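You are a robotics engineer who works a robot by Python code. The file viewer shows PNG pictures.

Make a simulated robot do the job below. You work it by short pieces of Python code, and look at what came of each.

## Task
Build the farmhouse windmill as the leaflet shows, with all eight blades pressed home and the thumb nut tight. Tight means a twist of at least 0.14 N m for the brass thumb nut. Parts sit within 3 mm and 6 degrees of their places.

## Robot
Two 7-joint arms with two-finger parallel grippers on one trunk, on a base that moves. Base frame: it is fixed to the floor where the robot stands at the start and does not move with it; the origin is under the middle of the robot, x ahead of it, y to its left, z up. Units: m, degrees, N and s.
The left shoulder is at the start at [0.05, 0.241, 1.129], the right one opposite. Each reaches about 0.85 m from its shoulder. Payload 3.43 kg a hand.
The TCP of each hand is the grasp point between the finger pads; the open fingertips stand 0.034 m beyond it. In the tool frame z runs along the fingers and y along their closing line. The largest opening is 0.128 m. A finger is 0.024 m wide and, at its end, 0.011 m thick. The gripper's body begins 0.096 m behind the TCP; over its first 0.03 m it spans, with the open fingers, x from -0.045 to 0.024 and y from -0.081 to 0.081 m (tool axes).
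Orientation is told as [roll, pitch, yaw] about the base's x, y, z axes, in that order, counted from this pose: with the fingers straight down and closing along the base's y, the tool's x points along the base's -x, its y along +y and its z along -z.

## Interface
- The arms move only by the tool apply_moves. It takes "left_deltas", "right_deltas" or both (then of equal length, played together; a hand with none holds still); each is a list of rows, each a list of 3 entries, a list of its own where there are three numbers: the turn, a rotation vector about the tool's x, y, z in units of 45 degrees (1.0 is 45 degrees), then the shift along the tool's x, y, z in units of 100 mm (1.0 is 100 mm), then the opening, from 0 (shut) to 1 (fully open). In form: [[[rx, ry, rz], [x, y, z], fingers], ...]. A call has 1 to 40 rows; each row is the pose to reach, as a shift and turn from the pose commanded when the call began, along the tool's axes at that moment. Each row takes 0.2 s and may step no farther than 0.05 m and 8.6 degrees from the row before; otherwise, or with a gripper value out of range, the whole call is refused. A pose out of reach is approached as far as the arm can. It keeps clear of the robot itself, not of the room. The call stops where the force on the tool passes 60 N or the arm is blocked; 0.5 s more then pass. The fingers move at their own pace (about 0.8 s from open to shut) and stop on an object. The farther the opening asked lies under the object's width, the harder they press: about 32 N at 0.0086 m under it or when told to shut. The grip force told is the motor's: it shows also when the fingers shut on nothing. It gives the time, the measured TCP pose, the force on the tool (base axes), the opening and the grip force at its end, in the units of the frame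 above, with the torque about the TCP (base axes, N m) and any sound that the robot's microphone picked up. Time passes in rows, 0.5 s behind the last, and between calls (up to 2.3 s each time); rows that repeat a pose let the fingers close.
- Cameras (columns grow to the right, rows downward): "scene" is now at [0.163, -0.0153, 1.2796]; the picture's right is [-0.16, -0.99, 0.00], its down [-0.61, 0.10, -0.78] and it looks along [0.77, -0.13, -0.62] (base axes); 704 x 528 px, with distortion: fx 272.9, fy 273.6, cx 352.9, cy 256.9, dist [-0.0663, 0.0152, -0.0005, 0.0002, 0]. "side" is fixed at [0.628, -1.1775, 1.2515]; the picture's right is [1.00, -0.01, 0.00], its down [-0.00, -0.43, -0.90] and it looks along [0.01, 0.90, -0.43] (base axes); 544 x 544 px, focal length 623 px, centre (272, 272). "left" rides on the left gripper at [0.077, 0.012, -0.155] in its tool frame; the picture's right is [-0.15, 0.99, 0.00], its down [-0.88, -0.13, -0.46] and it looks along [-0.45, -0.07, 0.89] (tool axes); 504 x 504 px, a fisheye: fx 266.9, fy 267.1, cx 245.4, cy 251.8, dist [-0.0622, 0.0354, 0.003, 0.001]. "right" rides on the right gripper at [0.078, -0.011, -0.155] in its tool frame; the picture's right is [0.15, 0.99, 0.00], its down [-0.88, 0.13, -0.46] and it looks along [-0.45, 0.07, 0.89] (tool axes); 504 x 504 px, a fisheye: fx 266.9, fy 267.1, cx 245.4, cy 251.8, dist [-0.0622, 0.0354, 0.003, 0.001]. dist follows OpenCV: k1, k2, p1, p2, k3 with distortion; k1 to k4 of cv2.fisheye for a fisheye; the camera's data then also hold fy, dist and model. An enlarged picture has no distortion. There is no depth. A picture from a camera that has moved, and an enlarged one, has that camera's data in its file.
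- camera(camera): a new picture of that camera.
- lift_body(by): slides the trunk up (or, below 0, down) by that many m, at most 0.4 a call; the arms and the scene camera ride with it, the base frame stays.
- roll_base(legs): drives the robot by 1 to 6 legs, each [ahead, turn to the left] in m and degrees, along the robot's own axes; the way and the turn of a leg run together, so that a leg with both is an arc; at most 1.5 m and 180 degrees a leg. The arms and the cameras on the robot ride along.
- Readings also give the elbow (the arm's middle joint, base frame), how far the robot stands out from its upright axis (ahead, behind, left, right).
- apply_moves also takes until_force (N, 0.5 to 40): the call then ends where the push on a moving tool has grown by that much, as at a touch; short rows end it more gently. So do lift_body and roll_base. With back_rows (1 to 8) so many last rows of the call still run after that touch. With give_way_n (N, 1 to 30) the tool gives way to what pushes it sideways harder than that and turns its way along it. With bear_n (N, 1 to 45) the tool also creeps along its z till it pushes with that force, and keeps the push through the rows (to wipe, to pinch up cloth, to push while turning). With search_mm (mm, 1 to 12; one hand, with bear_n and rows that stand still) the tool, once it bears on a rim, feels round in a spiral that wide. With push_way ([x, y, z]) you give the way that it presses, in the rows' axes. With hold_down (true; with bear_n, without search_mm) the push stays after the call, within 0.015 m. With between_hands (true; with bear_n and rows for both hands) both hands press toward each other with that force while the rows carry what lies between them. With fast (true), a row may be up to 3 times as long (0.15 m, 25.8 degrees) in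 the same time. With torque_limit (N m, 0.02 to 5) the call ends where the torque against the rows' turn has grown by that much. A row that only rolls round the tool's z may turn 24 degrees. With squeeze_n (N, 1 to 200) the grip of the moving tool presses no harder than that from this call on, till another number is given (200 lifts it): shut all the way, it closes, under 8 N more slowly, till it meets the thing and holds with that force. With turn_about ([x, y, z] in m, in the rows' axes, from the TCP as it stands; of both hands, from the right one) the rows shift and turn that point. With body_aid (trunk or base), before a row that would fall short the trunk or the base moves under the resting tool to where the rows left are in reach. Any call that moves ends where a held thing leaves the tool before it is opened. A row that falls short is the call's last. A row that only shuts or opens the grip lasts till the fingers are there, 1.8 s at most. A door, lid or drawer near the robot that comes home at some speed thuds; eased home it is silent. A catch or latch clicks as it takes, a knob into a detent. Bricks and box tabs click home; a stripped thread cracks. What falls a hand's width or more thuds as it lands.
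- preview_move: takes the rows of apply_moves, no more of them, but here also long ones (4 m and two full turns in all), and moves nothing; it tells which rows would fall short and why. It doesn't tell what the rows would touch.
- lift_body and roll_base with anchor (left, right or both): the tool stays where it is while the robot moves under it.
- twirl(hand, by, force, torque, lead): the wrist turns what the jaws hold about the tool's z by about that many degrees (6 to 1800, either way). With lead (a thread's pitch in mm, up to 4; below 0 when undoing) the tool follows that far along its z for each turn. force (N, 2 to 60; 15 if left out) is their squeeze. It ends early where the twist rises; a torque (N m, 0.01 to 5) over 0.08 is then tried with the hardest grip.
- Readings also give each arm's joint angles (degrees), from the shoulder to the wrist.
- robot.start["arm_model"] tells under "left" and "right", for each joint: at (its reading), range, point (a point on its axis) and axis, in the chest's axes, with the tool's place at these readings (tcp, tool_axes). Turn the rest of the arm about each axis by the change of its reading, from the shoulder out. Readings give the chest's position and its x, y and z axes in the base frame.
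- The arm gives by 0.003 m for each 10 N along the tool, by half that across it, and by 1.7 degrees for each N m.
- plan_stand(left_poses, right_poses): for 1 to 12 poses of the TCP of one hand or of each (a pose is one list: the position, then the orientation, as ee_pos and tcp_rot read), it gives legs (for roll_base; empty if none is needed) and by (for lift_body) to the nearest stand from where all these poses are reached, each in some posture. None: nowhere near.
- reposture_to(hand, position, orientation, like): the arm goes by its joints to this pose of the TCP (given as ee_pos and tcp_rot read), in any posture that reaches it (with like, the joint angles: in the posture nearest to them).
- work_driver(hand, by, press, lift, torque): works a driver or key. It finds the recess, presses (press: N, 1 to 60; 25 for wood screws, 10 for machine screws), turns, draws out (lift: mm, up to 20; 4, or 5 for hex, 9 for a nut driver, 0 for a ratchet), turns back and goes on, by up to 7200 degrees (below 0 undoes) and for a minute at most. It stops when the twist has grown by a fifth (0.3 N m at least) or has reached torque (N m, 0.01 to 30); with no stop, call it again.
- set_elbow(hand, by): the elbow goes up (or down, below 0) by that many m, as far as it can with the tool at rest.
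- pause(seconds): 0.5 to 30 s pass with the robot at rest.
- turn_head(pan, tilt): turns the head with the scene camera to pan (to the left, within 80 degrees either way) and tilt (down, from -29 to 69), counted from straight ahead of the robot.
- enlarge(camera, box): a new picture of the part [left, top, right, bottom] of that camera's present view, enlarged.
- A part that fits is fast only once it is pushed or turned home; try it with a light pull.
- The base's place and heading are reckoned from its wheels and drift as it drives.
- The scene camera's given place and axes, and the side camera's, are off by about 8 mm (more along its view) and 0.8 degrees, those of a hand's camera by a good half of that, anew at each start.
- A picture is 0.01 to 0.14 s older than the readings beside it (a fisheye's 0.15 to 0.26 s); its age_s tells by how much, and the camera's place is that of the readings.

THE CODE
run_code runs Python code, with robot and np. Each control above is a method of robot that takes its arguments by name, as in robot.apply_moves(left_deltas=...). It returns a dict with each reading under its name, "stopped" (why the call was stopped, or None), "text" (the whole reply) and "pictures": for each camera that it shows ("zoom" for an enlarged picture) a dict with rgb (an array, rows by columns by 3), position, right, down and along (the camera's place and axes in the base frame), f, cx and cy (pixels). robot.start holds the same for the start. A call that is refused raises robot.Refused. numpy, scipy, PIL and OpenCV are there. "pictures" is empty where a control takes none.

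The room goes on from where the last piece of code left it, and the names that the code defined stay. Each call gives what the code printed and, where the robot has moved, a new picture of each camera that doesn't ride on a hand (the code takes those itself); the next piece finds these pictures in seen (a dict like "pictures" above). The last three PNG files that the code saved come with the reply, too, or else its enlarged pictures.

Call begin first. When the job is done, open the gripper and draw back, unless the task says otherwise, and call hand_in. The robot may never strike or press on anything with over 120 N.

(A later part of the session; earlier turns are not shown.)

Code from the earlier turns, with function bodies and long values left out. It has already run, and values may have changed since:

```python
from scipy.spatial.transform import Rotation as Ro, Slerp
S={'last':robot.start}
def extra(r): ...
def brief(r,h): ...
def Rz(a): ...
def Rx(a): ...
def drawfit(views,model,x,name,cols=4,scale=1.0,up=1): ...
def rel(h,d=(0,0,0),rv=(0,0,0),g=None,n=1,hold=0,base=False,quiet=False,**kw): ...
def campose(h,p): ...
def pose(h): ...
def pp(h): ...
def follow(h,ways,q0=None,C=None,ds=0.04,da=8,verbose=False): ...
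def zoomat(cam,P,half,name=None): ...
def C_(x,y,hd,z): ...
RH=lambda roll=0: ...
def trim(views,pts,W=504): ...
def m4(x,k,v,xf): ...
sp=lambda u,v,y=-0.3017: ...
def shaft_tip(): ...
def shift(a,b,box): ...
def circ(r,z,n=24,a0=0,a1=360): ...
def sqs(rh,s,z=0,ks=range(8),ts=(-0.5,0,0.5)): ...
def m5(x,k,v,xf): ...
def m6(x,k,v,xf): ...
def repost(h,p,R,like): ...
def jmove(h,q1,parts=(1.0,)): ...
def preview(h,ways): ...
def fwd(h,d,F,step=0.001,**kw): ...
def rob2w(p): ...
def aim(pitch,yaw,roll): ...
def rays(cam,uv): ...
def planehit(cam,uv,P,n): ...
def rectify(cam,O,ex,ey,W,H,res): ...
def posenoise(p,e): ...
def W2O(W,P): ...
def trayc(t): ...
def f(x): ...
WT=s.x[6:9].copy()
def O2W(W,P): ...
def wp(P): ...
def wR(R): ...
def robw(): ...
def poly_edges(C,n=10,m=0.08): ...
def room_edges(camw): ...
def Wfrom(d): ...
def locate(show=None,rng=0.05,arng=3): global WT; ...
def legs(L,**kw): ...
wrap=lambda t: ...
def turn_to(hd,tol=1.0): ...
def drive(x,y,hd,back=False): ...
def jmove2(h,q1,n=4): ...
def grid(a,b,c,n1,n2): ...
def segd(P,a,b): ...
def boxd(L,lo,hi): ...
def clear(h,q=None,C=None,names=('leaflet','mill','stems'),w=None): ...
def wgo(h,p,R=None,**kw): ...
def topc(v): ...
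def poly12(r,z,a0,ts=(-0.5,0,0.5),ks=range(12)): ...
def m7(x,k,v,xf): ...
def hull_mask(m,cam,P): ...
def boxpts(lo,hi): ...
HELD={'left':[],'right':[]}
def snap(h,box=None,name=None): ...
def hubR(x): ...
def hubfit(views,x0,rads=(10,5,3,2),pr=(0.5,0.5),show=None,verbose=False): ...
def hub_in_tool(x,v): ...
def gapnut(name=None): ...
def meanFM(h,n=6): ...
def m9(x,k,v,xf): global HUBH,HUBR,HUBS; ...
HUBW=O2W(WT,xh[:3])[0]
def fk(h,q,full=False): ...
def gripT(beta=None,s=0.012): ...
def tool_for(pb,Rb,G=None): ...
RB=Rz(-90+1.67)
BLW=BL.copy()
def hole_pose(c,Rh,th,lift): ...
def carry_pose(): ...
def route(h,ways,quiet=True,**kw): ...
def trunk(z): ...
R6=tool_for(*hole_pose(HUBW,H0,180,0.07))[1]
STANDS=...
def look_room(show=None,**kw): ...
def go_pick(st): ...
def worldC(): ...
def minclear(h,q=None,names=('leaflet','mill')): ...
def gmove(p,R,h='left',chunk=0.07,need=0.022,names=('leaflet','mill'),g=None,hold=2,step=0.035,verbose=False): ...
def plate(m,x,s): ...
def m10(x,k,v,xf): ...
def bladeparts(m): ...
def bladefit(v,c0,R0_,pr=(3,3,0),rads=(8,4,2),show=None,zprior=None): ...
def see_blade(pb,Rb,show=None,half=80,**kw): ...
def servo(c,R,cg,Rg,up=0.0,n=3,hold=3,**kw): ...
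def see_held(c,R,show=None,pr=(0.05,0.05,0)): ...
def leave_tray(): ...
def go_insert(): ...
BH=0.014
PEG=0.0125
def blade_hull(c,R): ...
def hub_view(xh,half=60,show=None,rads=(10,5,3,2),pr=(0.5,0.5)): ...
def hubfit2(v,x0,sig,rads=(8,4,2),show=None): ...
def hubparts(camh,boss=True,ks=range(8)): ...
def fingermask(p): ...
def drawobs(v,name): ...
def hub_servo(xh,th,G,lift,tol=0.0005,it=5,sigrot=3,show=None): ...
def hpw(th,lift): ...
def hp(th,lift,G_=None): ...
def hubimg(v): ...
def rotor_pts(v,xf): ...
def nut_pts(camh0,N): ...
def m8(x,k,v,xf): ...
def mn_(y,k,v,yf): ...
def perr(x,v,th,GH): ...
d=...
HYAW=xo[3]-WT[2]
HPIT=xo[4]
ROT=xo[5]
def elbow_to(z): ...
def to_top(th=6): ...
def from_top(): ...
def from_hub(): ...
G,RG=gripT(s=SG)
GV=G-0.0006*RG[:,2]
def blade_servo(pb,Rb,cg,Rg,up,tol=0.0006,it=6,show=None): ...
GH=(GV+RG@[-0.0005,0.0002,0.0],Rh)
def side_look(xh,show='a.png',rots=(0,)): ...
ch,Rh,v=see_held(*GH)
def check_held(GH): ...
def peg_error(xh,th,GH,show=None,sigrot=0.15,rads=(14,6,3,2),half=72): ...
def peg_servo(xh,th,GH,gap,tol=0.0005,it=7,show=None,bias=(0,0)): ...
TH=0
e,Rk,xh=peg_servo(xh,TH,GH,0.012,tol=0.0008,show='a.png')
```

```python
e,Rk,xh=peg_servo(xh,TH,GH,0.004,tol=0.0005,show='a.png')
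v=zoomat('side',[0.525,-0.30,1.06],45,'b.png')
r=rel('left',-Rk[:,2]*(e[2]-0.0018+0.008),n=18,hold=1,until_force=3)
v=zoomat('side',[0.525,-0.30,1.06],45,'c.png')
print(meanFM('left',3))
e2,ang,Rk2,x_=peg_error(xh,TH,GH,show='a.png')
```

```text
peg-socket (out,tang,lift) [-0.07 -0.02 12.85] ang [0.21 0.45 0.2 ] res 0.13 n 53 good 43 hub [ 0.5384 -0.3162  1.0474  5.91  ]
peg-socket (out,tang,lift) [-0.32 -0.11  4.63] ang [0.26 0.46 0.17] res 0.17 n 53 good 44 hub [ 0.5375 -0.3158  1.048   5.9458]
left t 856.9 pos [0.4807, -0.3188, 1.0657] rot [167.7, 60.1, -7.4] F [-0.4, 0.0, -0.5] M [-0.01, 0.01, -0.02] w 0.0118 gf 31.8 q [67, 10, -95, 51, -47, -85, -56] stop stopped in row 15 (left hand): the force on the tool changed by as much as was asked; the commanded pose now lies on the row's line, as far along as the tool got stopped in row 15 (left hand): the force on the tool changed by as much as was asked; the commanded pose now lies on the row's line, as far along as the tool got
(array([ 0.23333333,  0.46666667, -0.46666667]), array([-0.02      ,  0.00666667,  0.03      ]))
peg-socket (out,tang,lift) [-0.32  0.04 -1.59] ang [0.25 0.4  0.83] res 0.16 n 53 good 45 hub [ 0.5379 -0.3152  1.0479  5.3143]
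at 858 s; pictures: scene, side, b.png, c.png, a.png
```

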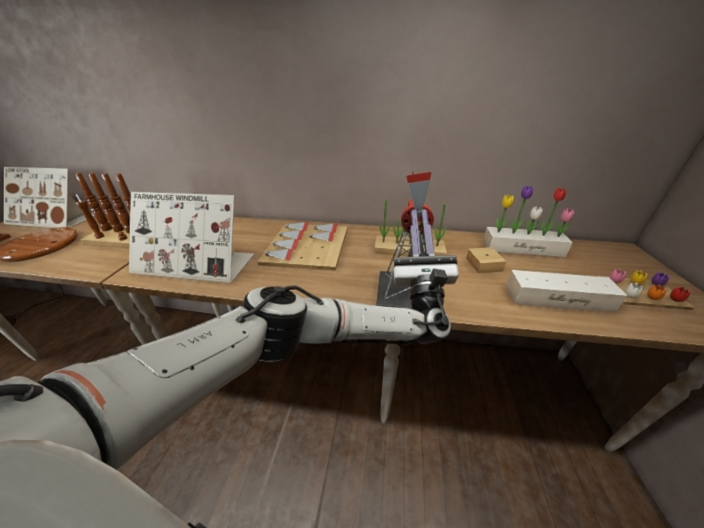

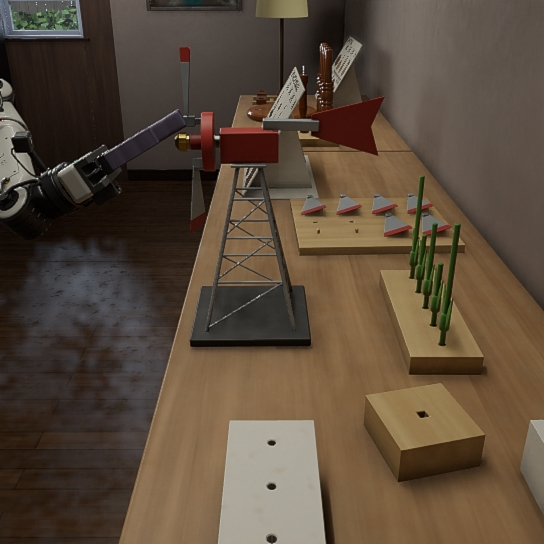

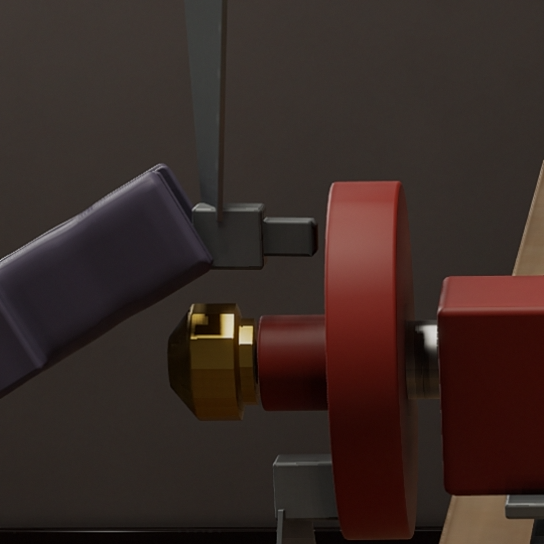

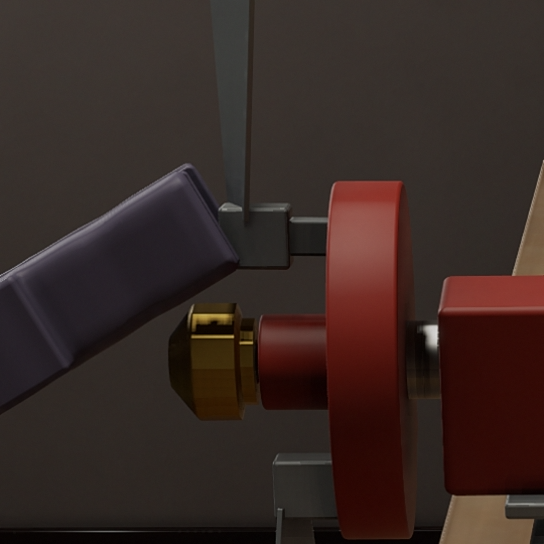

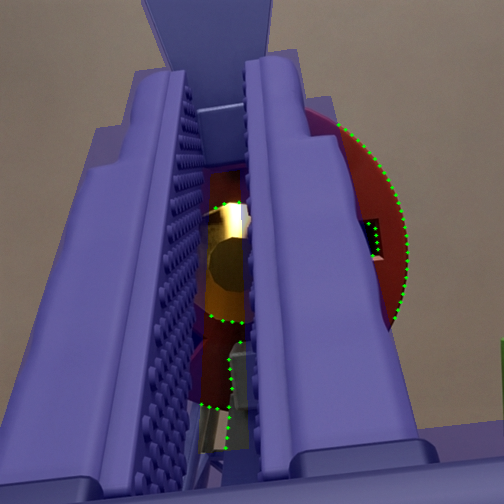

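```python
F0,M0=meanFM('left',4)
r=rel('left',Rk[:,0]*0.0004-Rk[:,2]*0.0015,n=5,hold=3,until_force=4.5)
F1,M1=meanFM('left',4); Rw=pose('left')[1]@Rk; print('F socket axes',np.round(Rw.T@F0,2),np.round(Rw.T@F1,2))
e2,ang,Rk2,x_=peg_error(np.r_[xh[:5],x_[5]],TH,GH,show='a.png')
v=zoomat('side',[0.525,-0.30,1.06],45,'c.png')
```

```text
left t 862.2 pos [0.4825, -0.3178, 1.0655] rot [167.7, 60.1, -7.4] F [0.3, -0.1, -0.4] M [0.0, -0.02, 0.02] w 0.0118 gf 31.9 q [67, 9, -95, 51, -47, -85, -55] stop None
F socket axes [-0.17 -0.19 -0.19] [-0.45  0.02 -0.05]
peg-socket (out,tang,lift) [-0.4   0.1  -2.62] ang [0.18 0.41 0.9 ] res 0.15 n 53 good 44 hub [ 0.5374 -0.3165  1.0479  5.1858]
at 864 s; pictures: scene, side, a.png, c.png
```

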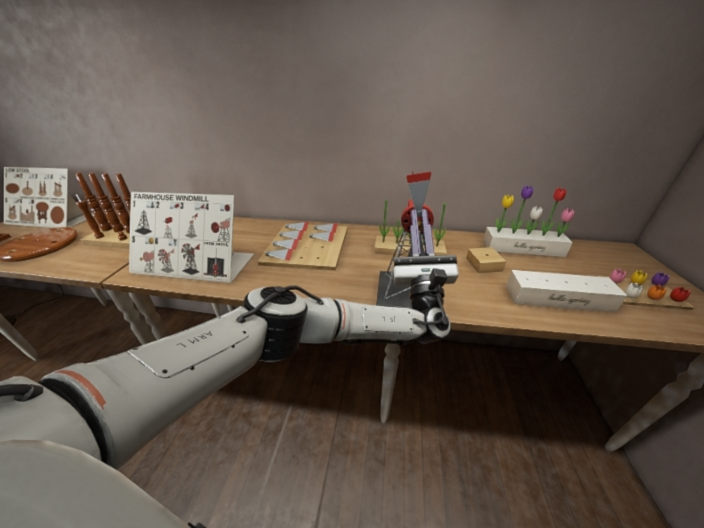

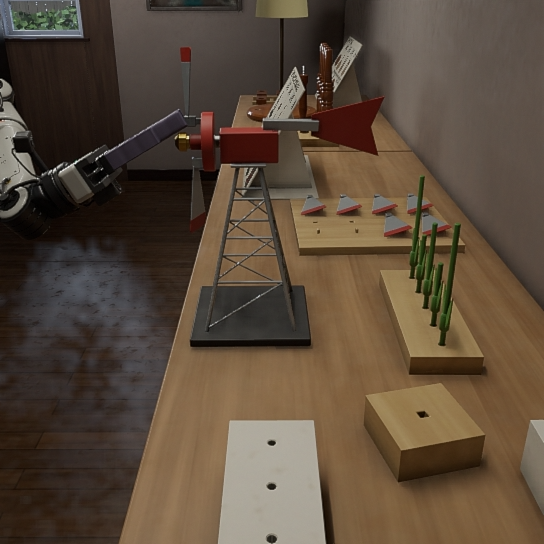

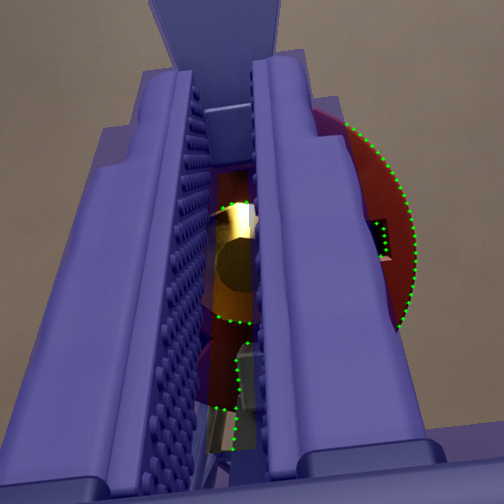

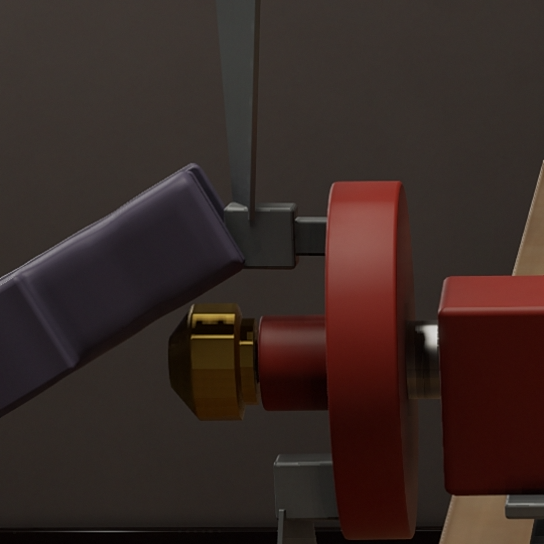

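```python
r=rel('left',-Rk[:,2]*0.0065,n=13,hold=2,until_force=4)
F1,M1=meanFM('left',4); print('F socket axes',np.round(Rw.T@F1,2))
e2,ang,Rk2,x_=peg_error(np.r_[xh[:5],x_[5]],TH,GH,show='a.png')
v=zoomat('side',[0.525,-0.30,1.06],45,'c.png')
```

```text
left t 867.4 pos [0.4897, -0.3162, 1.066] rot [167.7, 60.1, -7.4] F [0.6, 0.8, -0.1] M [0.0, 0.06, 0.01] w 0.0118 gf 31.9 q [67, 9, -95, 49, -47, -84, -54] stop None
F socket axes [-1.11  0.18 -0.23]
peg-socket (out,tang,lift) [ 0.01  0.29 -9.95] ang [0.18 0.56 0.65] res 0.19 n 53 good 41 hub [ 0.5383 -0.3156  1.0479  5.4597]
at 869 s; pictures: scene, side, a.png, c.png
```

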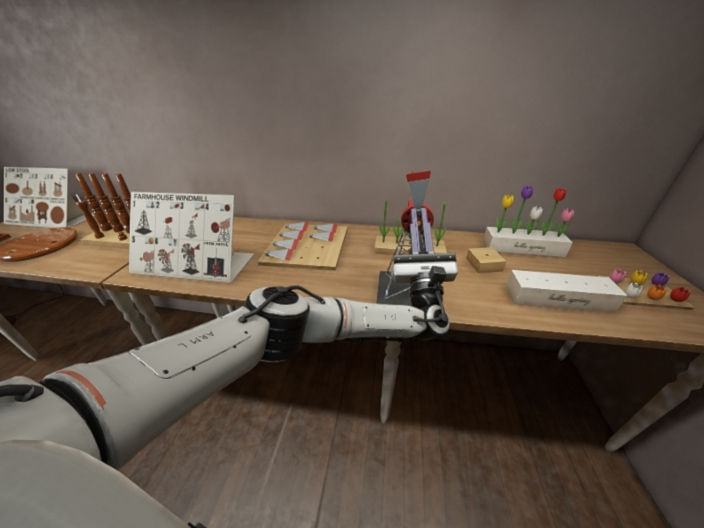

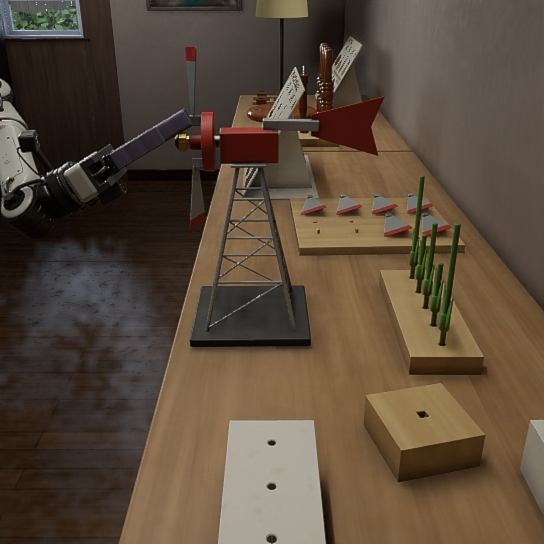

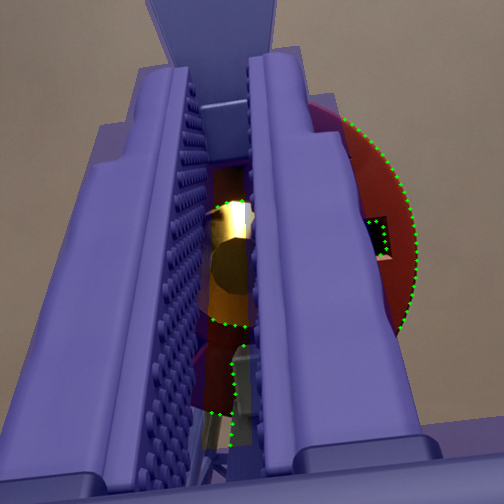

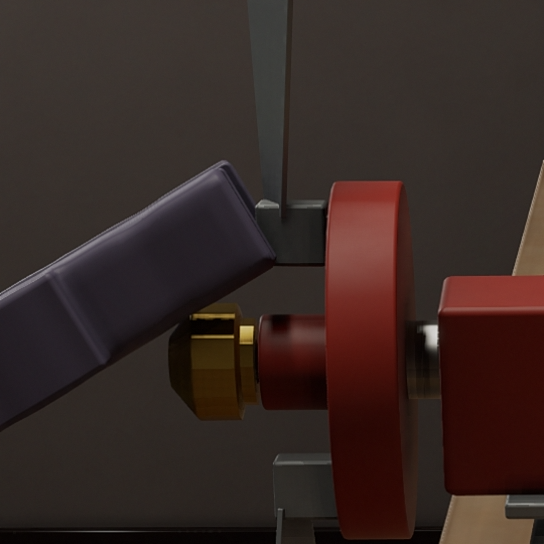

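```python
r=rel('left',-Rk[:,2]*0.0035,n=10,hold=2,until_force=3.5)
F1,M1=meanFM('left',4); print('F socket axes',np.round(Rw.T@F1,2))
e2,ang,Rk2,x_=peg_error(np.r_[xh[:5],x_[5]],TH,GH)
v=zoomat('side',[0.525,-0.30,1.06],45,'c.png')
```

```text
left t 872.0 pos [0.4901, -0.3163, 1.0654] rot [167.8, 60.2, -7.4] F [-0.8, -0.4, -1.0] M [0.01, 0.06, -0.02] w 0.0118 gf 32.3 q [67, 8, -95, 48, -47, -83, -54] stop stopped in row 10 (left hand): the force on the tool changed by as much as was asked; the commanded pose now lies on the row's line, as far along as the tool got heard: snap stopped in row 10 (left hand): the force on the tool changed by as much as was asked; the commanded pose now lies on the row's line, as far along as the tool got
F socket axes [-2.15  0.37  0.5 ]
peg-socket (out,tang,lift) [ -0.34  -0.04 -12.61] ang [0.29 0.92 0.53] res 0.20 n 53 good 44 hub [ 0.5363 -0.317   1.0487  5.4929]
at 874 s; pictures: scene, side, c.png
```

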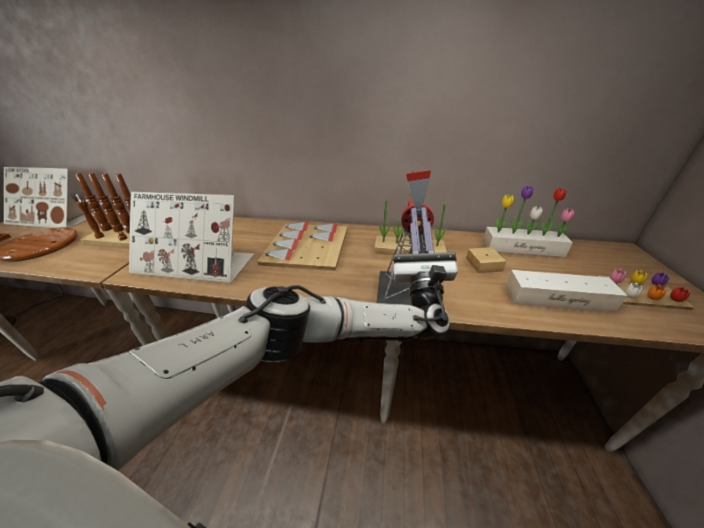

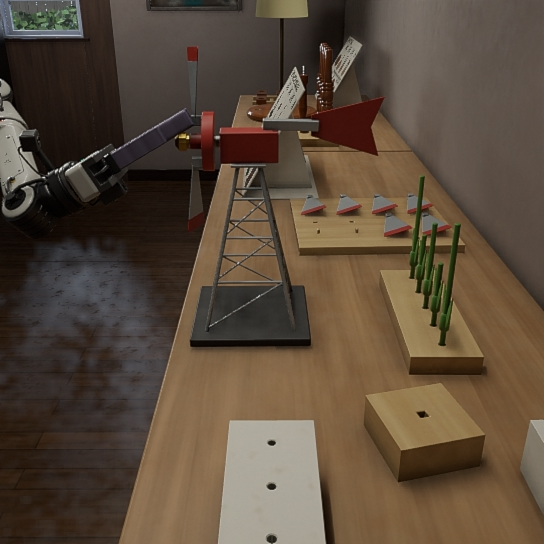

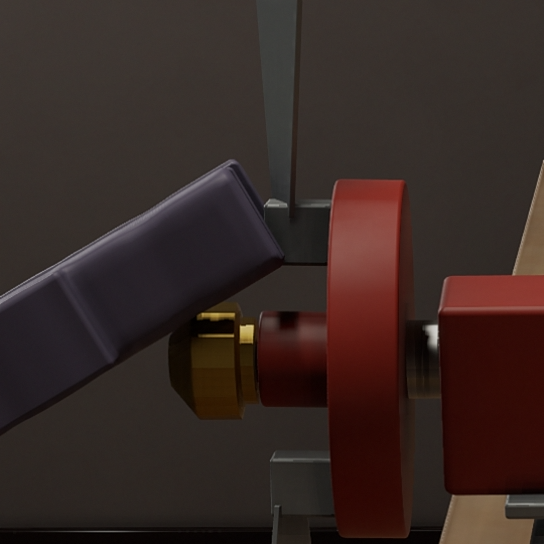

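```python
HELD['left']=[]; FILLED=[0,180]; xh=x_.copy()
r=rel('left',g=0.14,hold=3)
r=rel('left',Rk[:,0]*0.0015,n=2,hold=2,quiet=True)
def axis_in_tool(xh,sigrot=3,show=None,half=72,sig=(0.002,0.004,0.004)):
    v=zoomat('left',xh[:3],half); x,res,n=hubfit2(v,xh,list(sig)+[0.05,0.05,sigrot],rads=(20,12,6,3,2)); good=int((np.abs(S['fit'].fun[:-6])<0.5).sum())
    if show: drawobs(v,show)
    c,R=hub_in_tool(x,v); print('hub in tool',np.round(c*1000,1),'rot %.1f res %.2f good %d/%d'%(x[5],res,good,n)); return x,c,R
xh,c,R=axis_in_tool(xh); C0=c.copy(); AX=R[:,2].copy()
p0,R0_=pose('left'); ways=[]
for a in (30,60,88):
    dR=Ro.from_rotvec(np.radians(a)*AX).as_matrix(); ways.append((p0+R0_@(c-dR@c),R0_@dR))
for o in follow('left',ways): print(o)
r=rel('left',(0,0,0),AX*30,n=15,hold=2,turn_about=[float(t) for t in c],until_force=3)
xh[5]+=26; xh,c,R=axis_in_tool(xh,show='a.png')
v=zoomat('side',[0.525,-0.30,1.06],45,'c.png')
```

```text
left t 875.4 pos [0.4922, -0.3176, 1.0673] rot [167.8, 60.3, -7.5] F [0.6, 0.4, 0.3] M [-0.04, 0.0, 0.01] w 0.0179 gf 0.1 q [67, 9, -95, 48, -47, -83, -54] stop None
hub in tool [-39.   -0.9  31. ] rot 4.1 res 0.24 good 52/69
(np.float64(21.8), np.float64(0.0), array([ 66,  -1, -85,  36, -44, -86, -31]), array([ 0.12, -0.15,  1.06]))
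(np.float64(16.0), np.float64(0.0), array([ 68,  -7, -74,  30, -39, -88, -10]), array([ 0.11, -0.18,  1.07]))
(np.float64(15.6), np.float64(0.0), array([ 68,  -6, -64,  36, -33, -89,   6]), array([ 0.12, -0.18,  1.08]))
left t 879.9 pos [0.4914, -0.3075, 1.0641] rot [124.2, 44.7, -43.3] F [0.3, 0.1, -1.1] M [0.0, -0.02, -0.01] w 0.0179 gf 0.2 q [66, -2, -85, 35, -45, -86, -30] stop None
hub in tool [-38.4  -0.5  30.1] rot 34.1 res 0.30 good 49/69
at 880 s; pictures: scene, side, a.png, c.png
```

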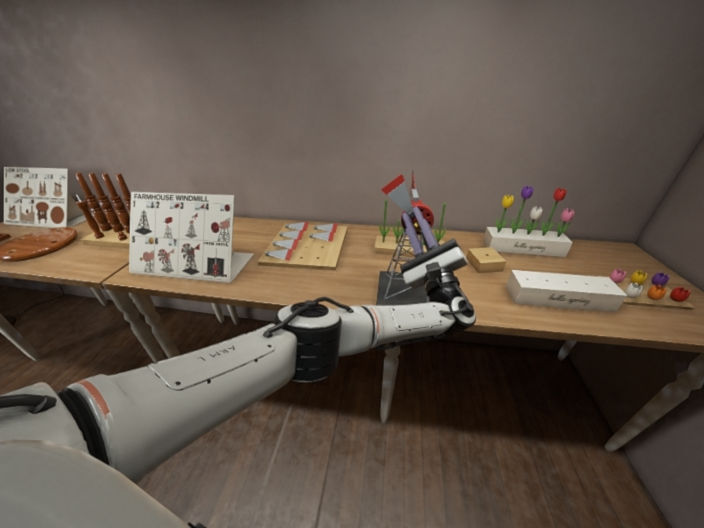

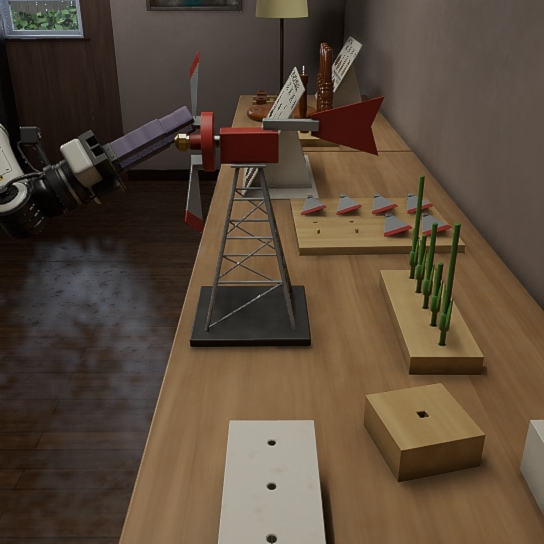

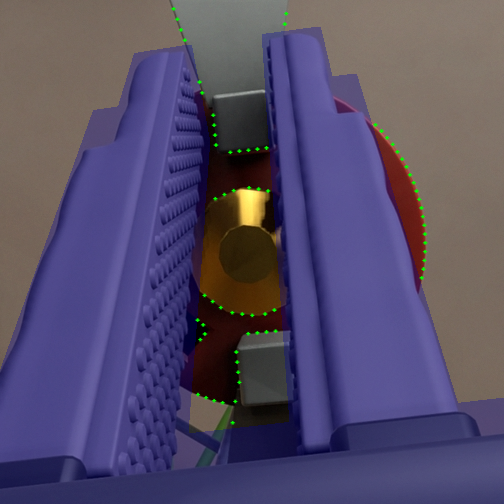

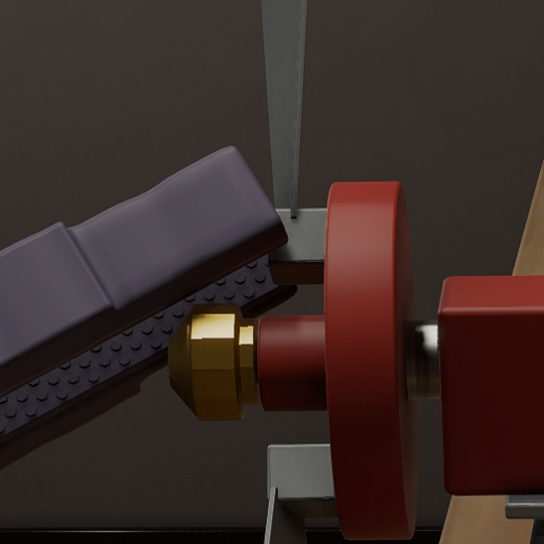

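```python
def fork_turn(xh,c,a):
    r=rel('left',c-C0,AX*a,n=max(2,int(abs(a)/2)),hold=2,turn_about=[float(t) for t in C0],until_force=3)
    if r['stopped']: raise RuntimeError('fork')
    xh=xh.copy(); xh[5]+=a; return axis_in_tool(xh,show='a.png')
xh,c,R=fork_turn(xh,c,28)
xh,c,R=fork_turn(xh,c,90-xh[5])
r=rel('left',g=0.22,hold=2,quiet=True)
r=rel('left',AX*0.02,n=4,hold=1,quiet=True)
r=rel('left',AX*0.055,g=0.7,n=3,hold=3)
xh,c,R=axis_in_tool(xh,show='a.png',sig=(0.005,0.005,0.005))
```

```text
left t 883.6 pos [0.4894, -0.3016, 1.0573] rot [103.3, 22.5, -55.6] F [0.3, 0.6, 0.4] M [0.01, -0.04, -0.03] w 0.0179 gf 0.0 q [67, -6, -74, 32, -40, -88, -12] stop None
hub in tool [-40.3  -1.8  31.7] rot 58.6 res 0.23 good 40/69
left t 887.2 pos [0.4907, -0.2989, 1.0455] rot [87.7, -5.1, -58.3] F [0.1, -0.6, -0.5] M [-0.02, 0.01, 0.02] w 0.0179 gf 0.0 q [68, -7, -62, 36, -35, -89, 7] stop None
hub in tool [-39.2  -0.7  31.6] rot 92.3 res 0.39 good 40/73
left t 890.8 pos [0.4166, -0.3023, 1.043] rot [87.5, -5.2, -58.6] F [-0.1, -0.6, 0.5] M [0.01, -0.02, -0.04] w 0.089 gf 0.1 q [61, 0, -66, 63, -35, -105, 1] stop None
hub in tool [-76.3   1.4  97.1] rot 91.2 res 0.33 good 193/307
at 891 s; pictures: scene, side, a.png
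```

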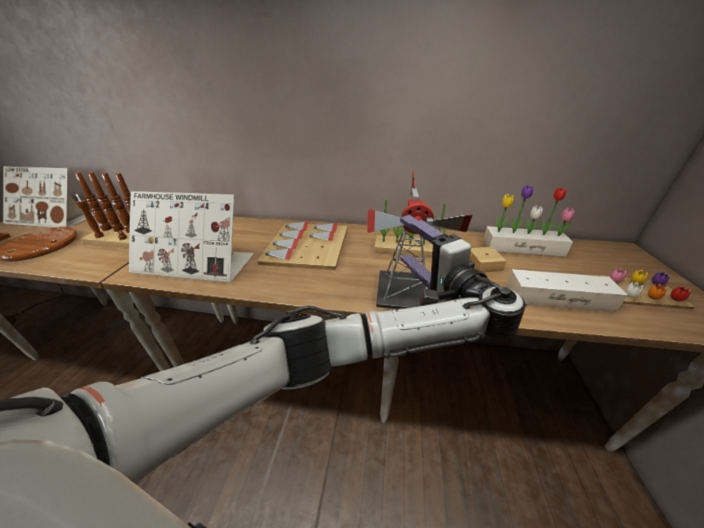

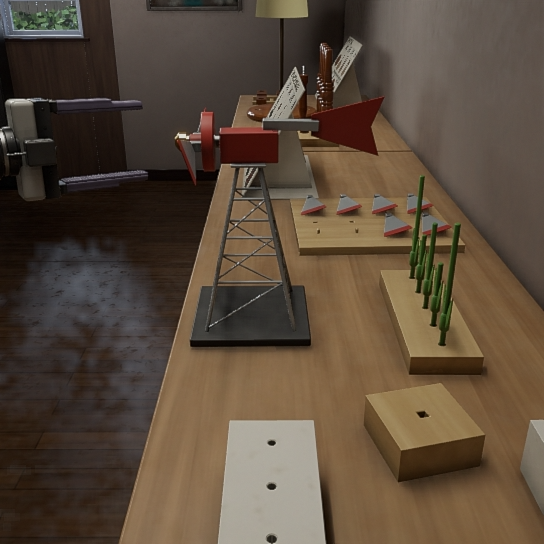

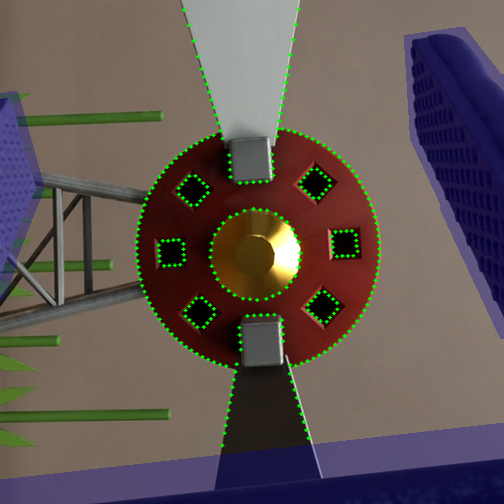

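```python
xh[5]-=90; FILLED=[90,270]; ROT=xh[5]
elbow_to(1.12)
route('left',[hp(t,0.08) for t in (120,)],step=0.035,g=0.1); elbow_to(1.21)
route('left',[hp(t,0.08) for t in (150,180)],step=0.035)
from_hub()
go_pick(STANDS[6])
def over_blade(i):
    pb,Rb=wp(np.r_[BLW[i][:2]-0.001,0.7945]),wR(RB); pt,Rt=tool_for(pb,Rb,(G,RG))
    for o in follow('left',[(pt+[0,-0.06,0.22],Rt),(pt+[0,0,0.04],Rt),(pt,Rt)]): print(o,minclear('left',o[2]))
    gmove(pt+[0,-0.06,0.22],Rt,g=0.2); gmove(pt+[0,0,0.04],Rt)
    return pb,Rb
pb,Rb=over_blade(6)
v=snap('left',name='a.png')
```

```text
left t 893.4 pos [0.4148, -0.3083, 1.0417] rot [73.8, -25.8, -53.7] F [-0.3, 0.0, 1.0] M [0.01, -0.02, -0.01] w 0.0131 gf 0.0 q [76, 5, -83, 68, 0, -109, 32] stop None
left t 897.4 pos [0.4155, -0.3235, 1.0319] rot [0.5, -59.9, 1.7] F [-0.2, -1.1, 0.0] M [-0.02, 0.02, 0.0] w 0.0131 gf 0.0 q [94, 22, -101, 90, 33, -84, 97] stop None
left t 902.4 pos [0.2141, -0.0334, 1.1149] rot [0.6, 29.7, 88.2] F [0.4, 0.8, 0.9] M [0.03, 0.0, 0.01] w 0.0131 gf 0.0 q [96, 87, -71, 106, 121, -94, 134] stop None
trunk 1.2218 None []
drove to [  0.212  -0.064 -24.454]
locate score 0.042 res 0.40 n 98/112 shift [-0.0068  0.0096 -0.2509] robot [  0.219  -0.076 -24.203] OK
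(np.float64(23.8), np.float64(0.0), array([ 90,  62, -84,  68, 113, -80, 121]), array([0.61, 0.3 , 1.22])) (0.152, 'leaflet', 'fore')
(np.float64(39.0), np.float64(0.0), array([ 68,  61, -85,  56, 120, -65,  99]), array([0.6 , 0.3 , 1.16])) (0.043, 'leaflet', 'fore')
(np.float64(41.7), np.float64(0.0), array([ 64,  57, -84,  50, 122, -62,  94]), array([0.6 , 0.28, 1.14])) (0.026, 'leaflet', 'fore')
at [0.8813 0.0504 1.0479] q [88, 62, -81, 68, 112, -79, 121] clear (0.15, 'leaflet', 'fore')
at [0.8812 0.1093 0.8654] q [69, 61, -86, 56, 121, -64, 99] clear (0.043, 'leaflet', 'fore')
at 919 s; pictures: scene, side, z1.png, a.png
```

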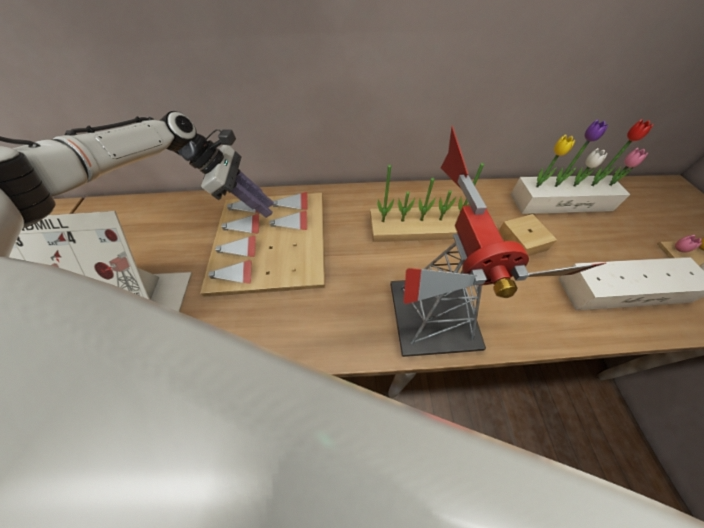

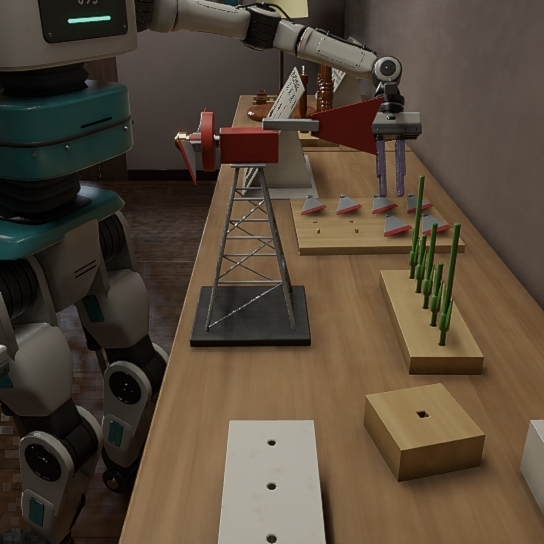

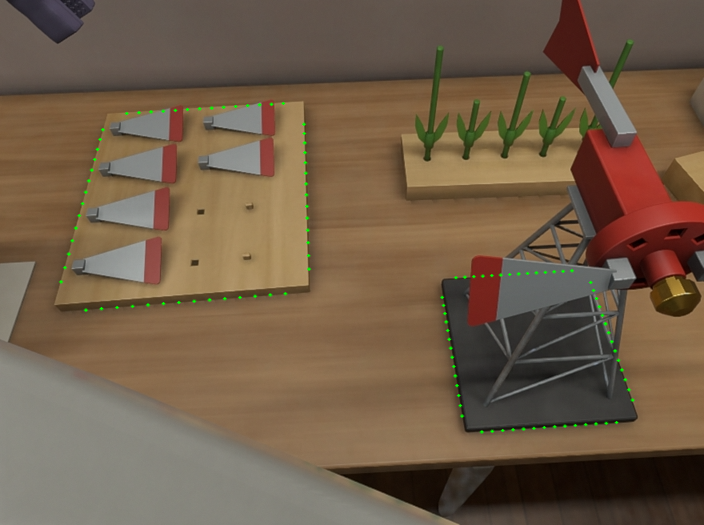

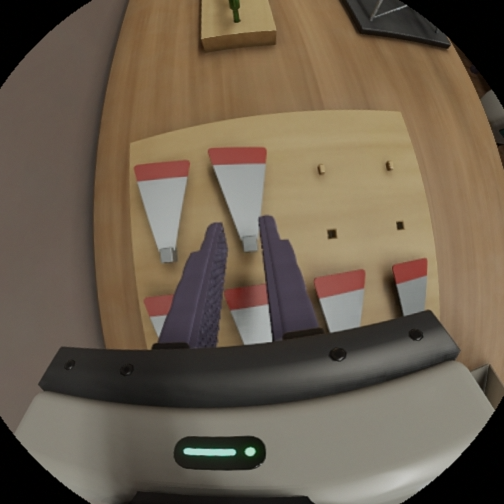

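```python
def grab(pb,Rb):
    c,R,pb=blade_servo(pb,Rb,GV,RG,0.010,tol=0.0012,it=4)
    c,R,pb=blade_servo(pb,Rb,GV,RG,0.0,tol=0.00065,it=8,show='b.png')
    e0=RG.T@(c-GV)
    if np.linalg.norm(e0)>0.0011: raise RuntimeError('not settled')
    r=rel('left',g=0,hold=4)
    if not 0.011<r['left_gripper_width']<0.0128: raise RuntimeError('grip')
    c1,R1,v=see_held(c,R)
    r=rel('left',R[:,2]*0.008,n=6,hold=1,until_force=8,quiet=True)
    if r['stopped'] or extra(r): brief(r,'left'); raise RuntimeError('lift')
    r=rel('left',R[:,2]*0.025,n=6,hold=2)
    ch,Rh,v=see_held(c,R,show='a.png'); e1=RG.T@(c1-GV); e2=RG.T@(ch-GV)
    e=np.array([(e0[0]+e1[0]+e2[0]+0.45*(e1[2]+e2[2]-2*e0[2]))/3,(e1[1]+e2[1])/2,e0[2]]); print('GH offset',np.round(e*1000,2))
    GH=(GV+RG@e,Rh); HELD['left']=blade_hull(*GH); return GH
GH=grab(pb,Rb)
```

```text
err [  0.19  -2.32 -29.7 ] ang 0.40 res 0.07 n 85
 err [-1.03 -0.13 -2.88] ang 0.64 res 0.13 n 89
 err [ 0.18  0.43 -0.41] ang 0.61 res 0.07 n 90
F [-0.1, -0.6, -0.5] (0.026, 'leaflet', 'fore')
 err [  0.13   0.38 -10.31] ang 0.57 res 0.06 n 90
 err [-0.92 -0.12 -1.65] ang 0.38 res 0.06 n 90
 err [ 0.17  0.16 -0.19] ang 0.18 res 0.06 n 90
F [0.4, 0.7, -0.1] (0.02, 'leaflet', 'fore')
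left t 926.4 pos [0.8811, 0.1089, 0.8238] rot [-0.2, 30.0, 91.8] F [0.6, 0.8, -0.2] M [-0.01, -0.01, 0.02] w 0.0117 gf 31.2 q [65, 58, -86, 52, 123, -62, 94] stop None
held [-4.8  -0.07 32.81] vs plan [-0.15  0.07  0.28] [ 1.   -0.33  0.17] res 0.15 n 70
left t 929.9 pos [0.8806, 0.1075, 0.858] rot [-0.2, 30.0, 91.8] F [-0.4, -0.2, 0.1] M [-0.01, -0.03, -0.02] w 0.0117 gf 31.6 q [70, 61, -89, 56, 123, -64, 98] stop None
held [-5.2  -0.16 33.97] vs plan [ 0.08  0.16 -0.92] [ 1.28 -0.78  0.09] res 0.22 n 71
GH offset [-0.01  0.12 -0.19]
at 930 s; pictures: scene, side, b.png, a.png
```

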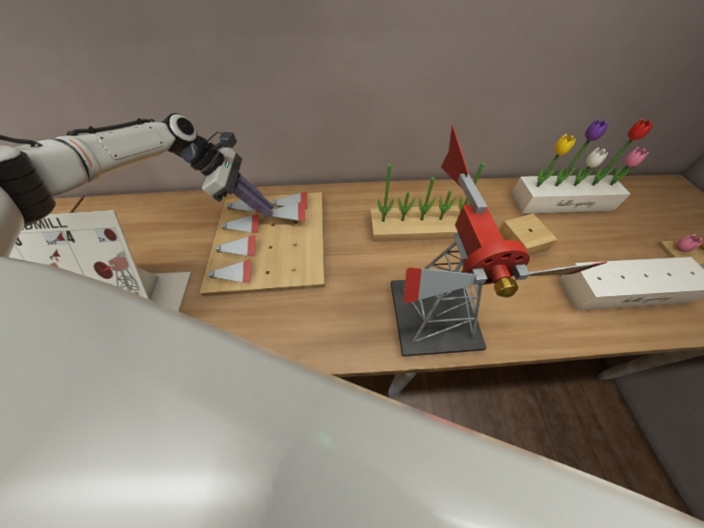

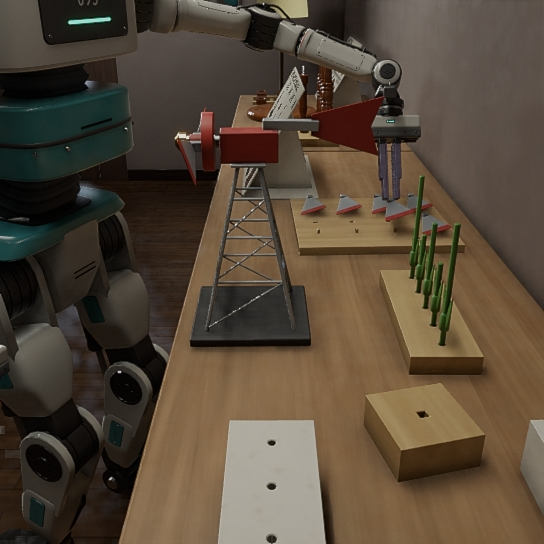

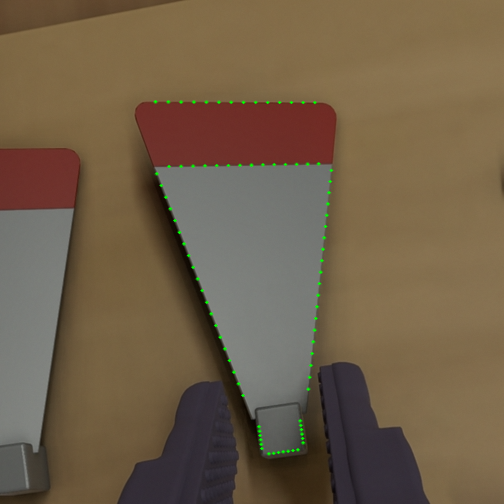

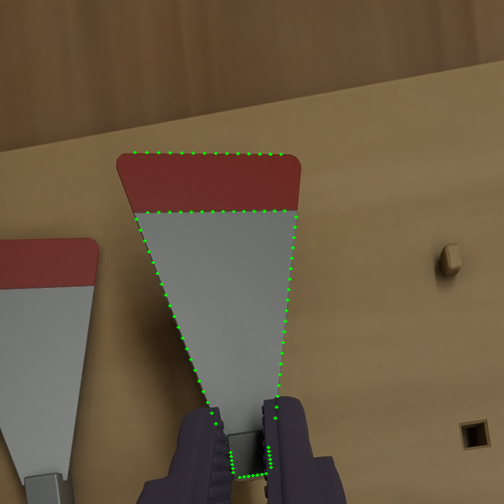

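```python
def shrink(GH):
    rv=Ro.from_matrix(RG.T@GH[1]).as_rotvec()*[0.4,0.4,1]; return GH[0],RG@Ro.from_rotvec(rv).as_matrix()
GH=shrink(GH)
def to_hub():
    global xh
    leave_tray(); go_insert()
    xh=np.r_[wp(HUBW),WT[2]+HYAW,HPIT,ROT]
    route('left',[(wp([0.33,-0.2,1.09]),wR(R6)),hp(180,0.08)]); elbow_to(1.22)
def line_up(TH):
    global xh
    route('left',[tool_for(*hole_pose(xh[:3],hubR(xh),TH,0.075),G=GH),tool_for(*hole_pose(xh[:3],hubR(xh),TH,PEG+0.03),G=GH)],step=0.025,hold=1)
    e,Rk,xh=peg_servo(xh,TH,GH,0.012,tol=0.0008,show='b.png')
    zoomat('side',[0.525,-0.30,1.06 if TH==0 else 1.03],45,'c.png'); return e,Rk
to_hub()
xh,vs=side_look(xh)
print('yaw',xh[3]-WT[2])
```

```text
at [0.8796 0.0792 1.057 ] q [91, 64, -83, 67, 113, -83, 118] clear (0.153, 'leaflet', 'fore')
at [0.8821 0.0797 1.143 ] q [99, 60, -80, 60, 112, -93, 120] clear (0.179, 'leaflet', 'upper')
at [0.6991 0.0973 1.1396] q [96, 88, -73, 107, 121, -92, 132] clear (0.211, 'leaflet', 'body')
drove to [ -0.264  -0.228 -20.703]
trunk 1.1831 None []
locate score 0.044 res 0.53 n 106/112 shift [ 0.0074 -0.0022  0.2676] robot [ -0.272  -0.221 -20.97 ] OK
left t 950.7 pos [0.4155, -0.3125, 1.0312] rot [0.7, -59.8, 2.3] F [-0.6, 0.1, -0.1] M [-0.02, 0.03, -0.02] w 0.0117 gf 32.0 q [94, 24, -100, 90, 34, -84, 96] stop None
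hub [ 0.5396 -0.3085  1.0486  1.6742 -0.0353  1.5202] res 0.20 n 262 good 216
yaw 0.7038580366757823
at 953 s; pictures: scene, side, a.png
```

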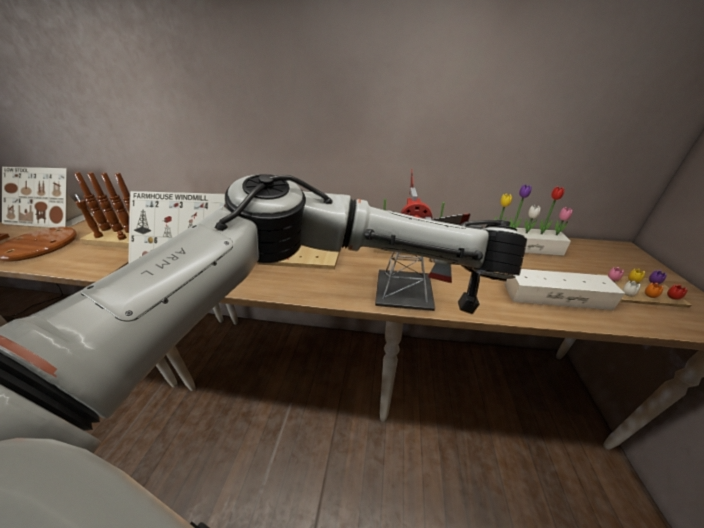

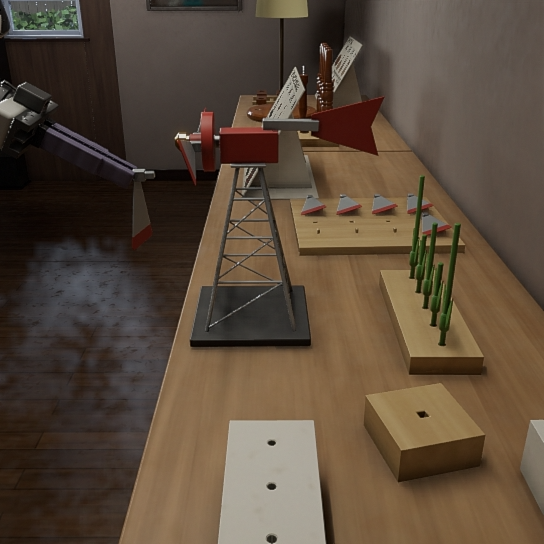

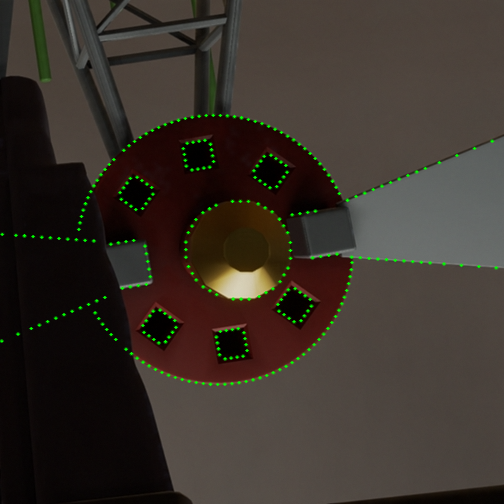

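```python
TH=180
e,Rk=line_up(TH)
def push_in(TH,depth,F=3.5,tries=4):
    """slide the held peg in to the given depth; returns depth, snapped"""
    global xh
    snapd=False; last=None
    for k in range(tries):
        e,ang,Rk,x=peg_error(xh,TH,GH,show='b.png',sigrot=0.4); xh=np.r_[x[:3],xh[3:5],x[5]]
        togo=e[2]+depth
        if snapd or togo<0.0006: break
        if last is not None and last-e[2]<0.0004 and k>1: print('stuck'); break
        last=e[2]; lat=np.array([-0.6*e[0],0,0]) if k else np.zeros(3)
        if k: rel('left',Rk@lat,n=1,quiet=True) if abs(e[0])>0.0003 else None
        r=rel('left',-Rk[:,2]*togo,n=max(3,int(togo/0.0005)),hold=2,until_force=F,quiet=True)
        snapd='snap' in r['text']; print(' pushed %.1f'%(togo*1000),'stopped' if r['stopped'] else '', 'SNAP' if snapd else '',r['left_force'],[t for t in extra(r) if 'stopped' not in t])
    else:
        e,ang,Rk,x=peg_error(xh,TH,GH,show='b.png',sigrot=0.4); xh=np.r_[x[:3],xh[3:5],x[5]]
    zoomat('side',[0.525,-0.30,1.06 if TH==0 else 1.03],45,'c.png')
    return -e[2],snapd,Rk
e,Rk,xh=peg_servo(xh,TH,GH,0.003,tol=0.0005,show='a.png')
d,sn,Rk=push_in(TH,0.009)
print(d,sn)
```

```text
left t 954.8 pos [0.451, -0.3104, 1.032] rot [-3.1, -60.3, 4.7] F [-0.3, 0.6, -0.2] M [0.01, -0.02, -0.01] w 0.0117 gf 32.1 q [97, 23, -106, 83, 36, -75, 98] stop None
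peg-socket (out,tang,lift) [-0.53 -1.19 29.07] ang [0.67 0.12 0.39] res 0.40 n 60 good 32 hub [ 0.5391 -0.3079  1.049   1.1399]
Traceback (most recent call last):
  File "code149", line 2, in <module>
    e,Rk=line_up(TH)
         ~~~~~~~^^^^
  File "code148", line 12, in line_up
    e,Rk,xh=peg_servo(xh,TH,GH,0.012,tol=0.0008,show='b.png')
            ~~~~~~~~~^^^^^^^^^^^^^^^^^^^^^^^^^^^^^^^^^^^^^^^^
  File "code139", line 17, in peg_servo
    e,ang,Rk,x=peg_error(xh,th,GH,show=show,rads=(14,6,3,2) if i else (24,14,6,3,2)); d=np.array([bias[0],bias[1],gap])-e
               ~~~~~~~~~^^^^^^^^^^^^^^^^^^^^^^^^^^^^^^^^^^^^^^^^^^^^^^^^^^^^^^^^^^^^
  File "code139", line 13, in peg_error
    if good<20 or res>0.4: drawobs(v,'bad.png'); raise RuntimeError('poor hub fit')
                                                 ^^^^^^^^^^^^^^^^^^^^^^^^^^^^^^^^^^
RuntimeError: poor hub fit
at 955 s; pictures: scene, side, b.png, bad.png
```

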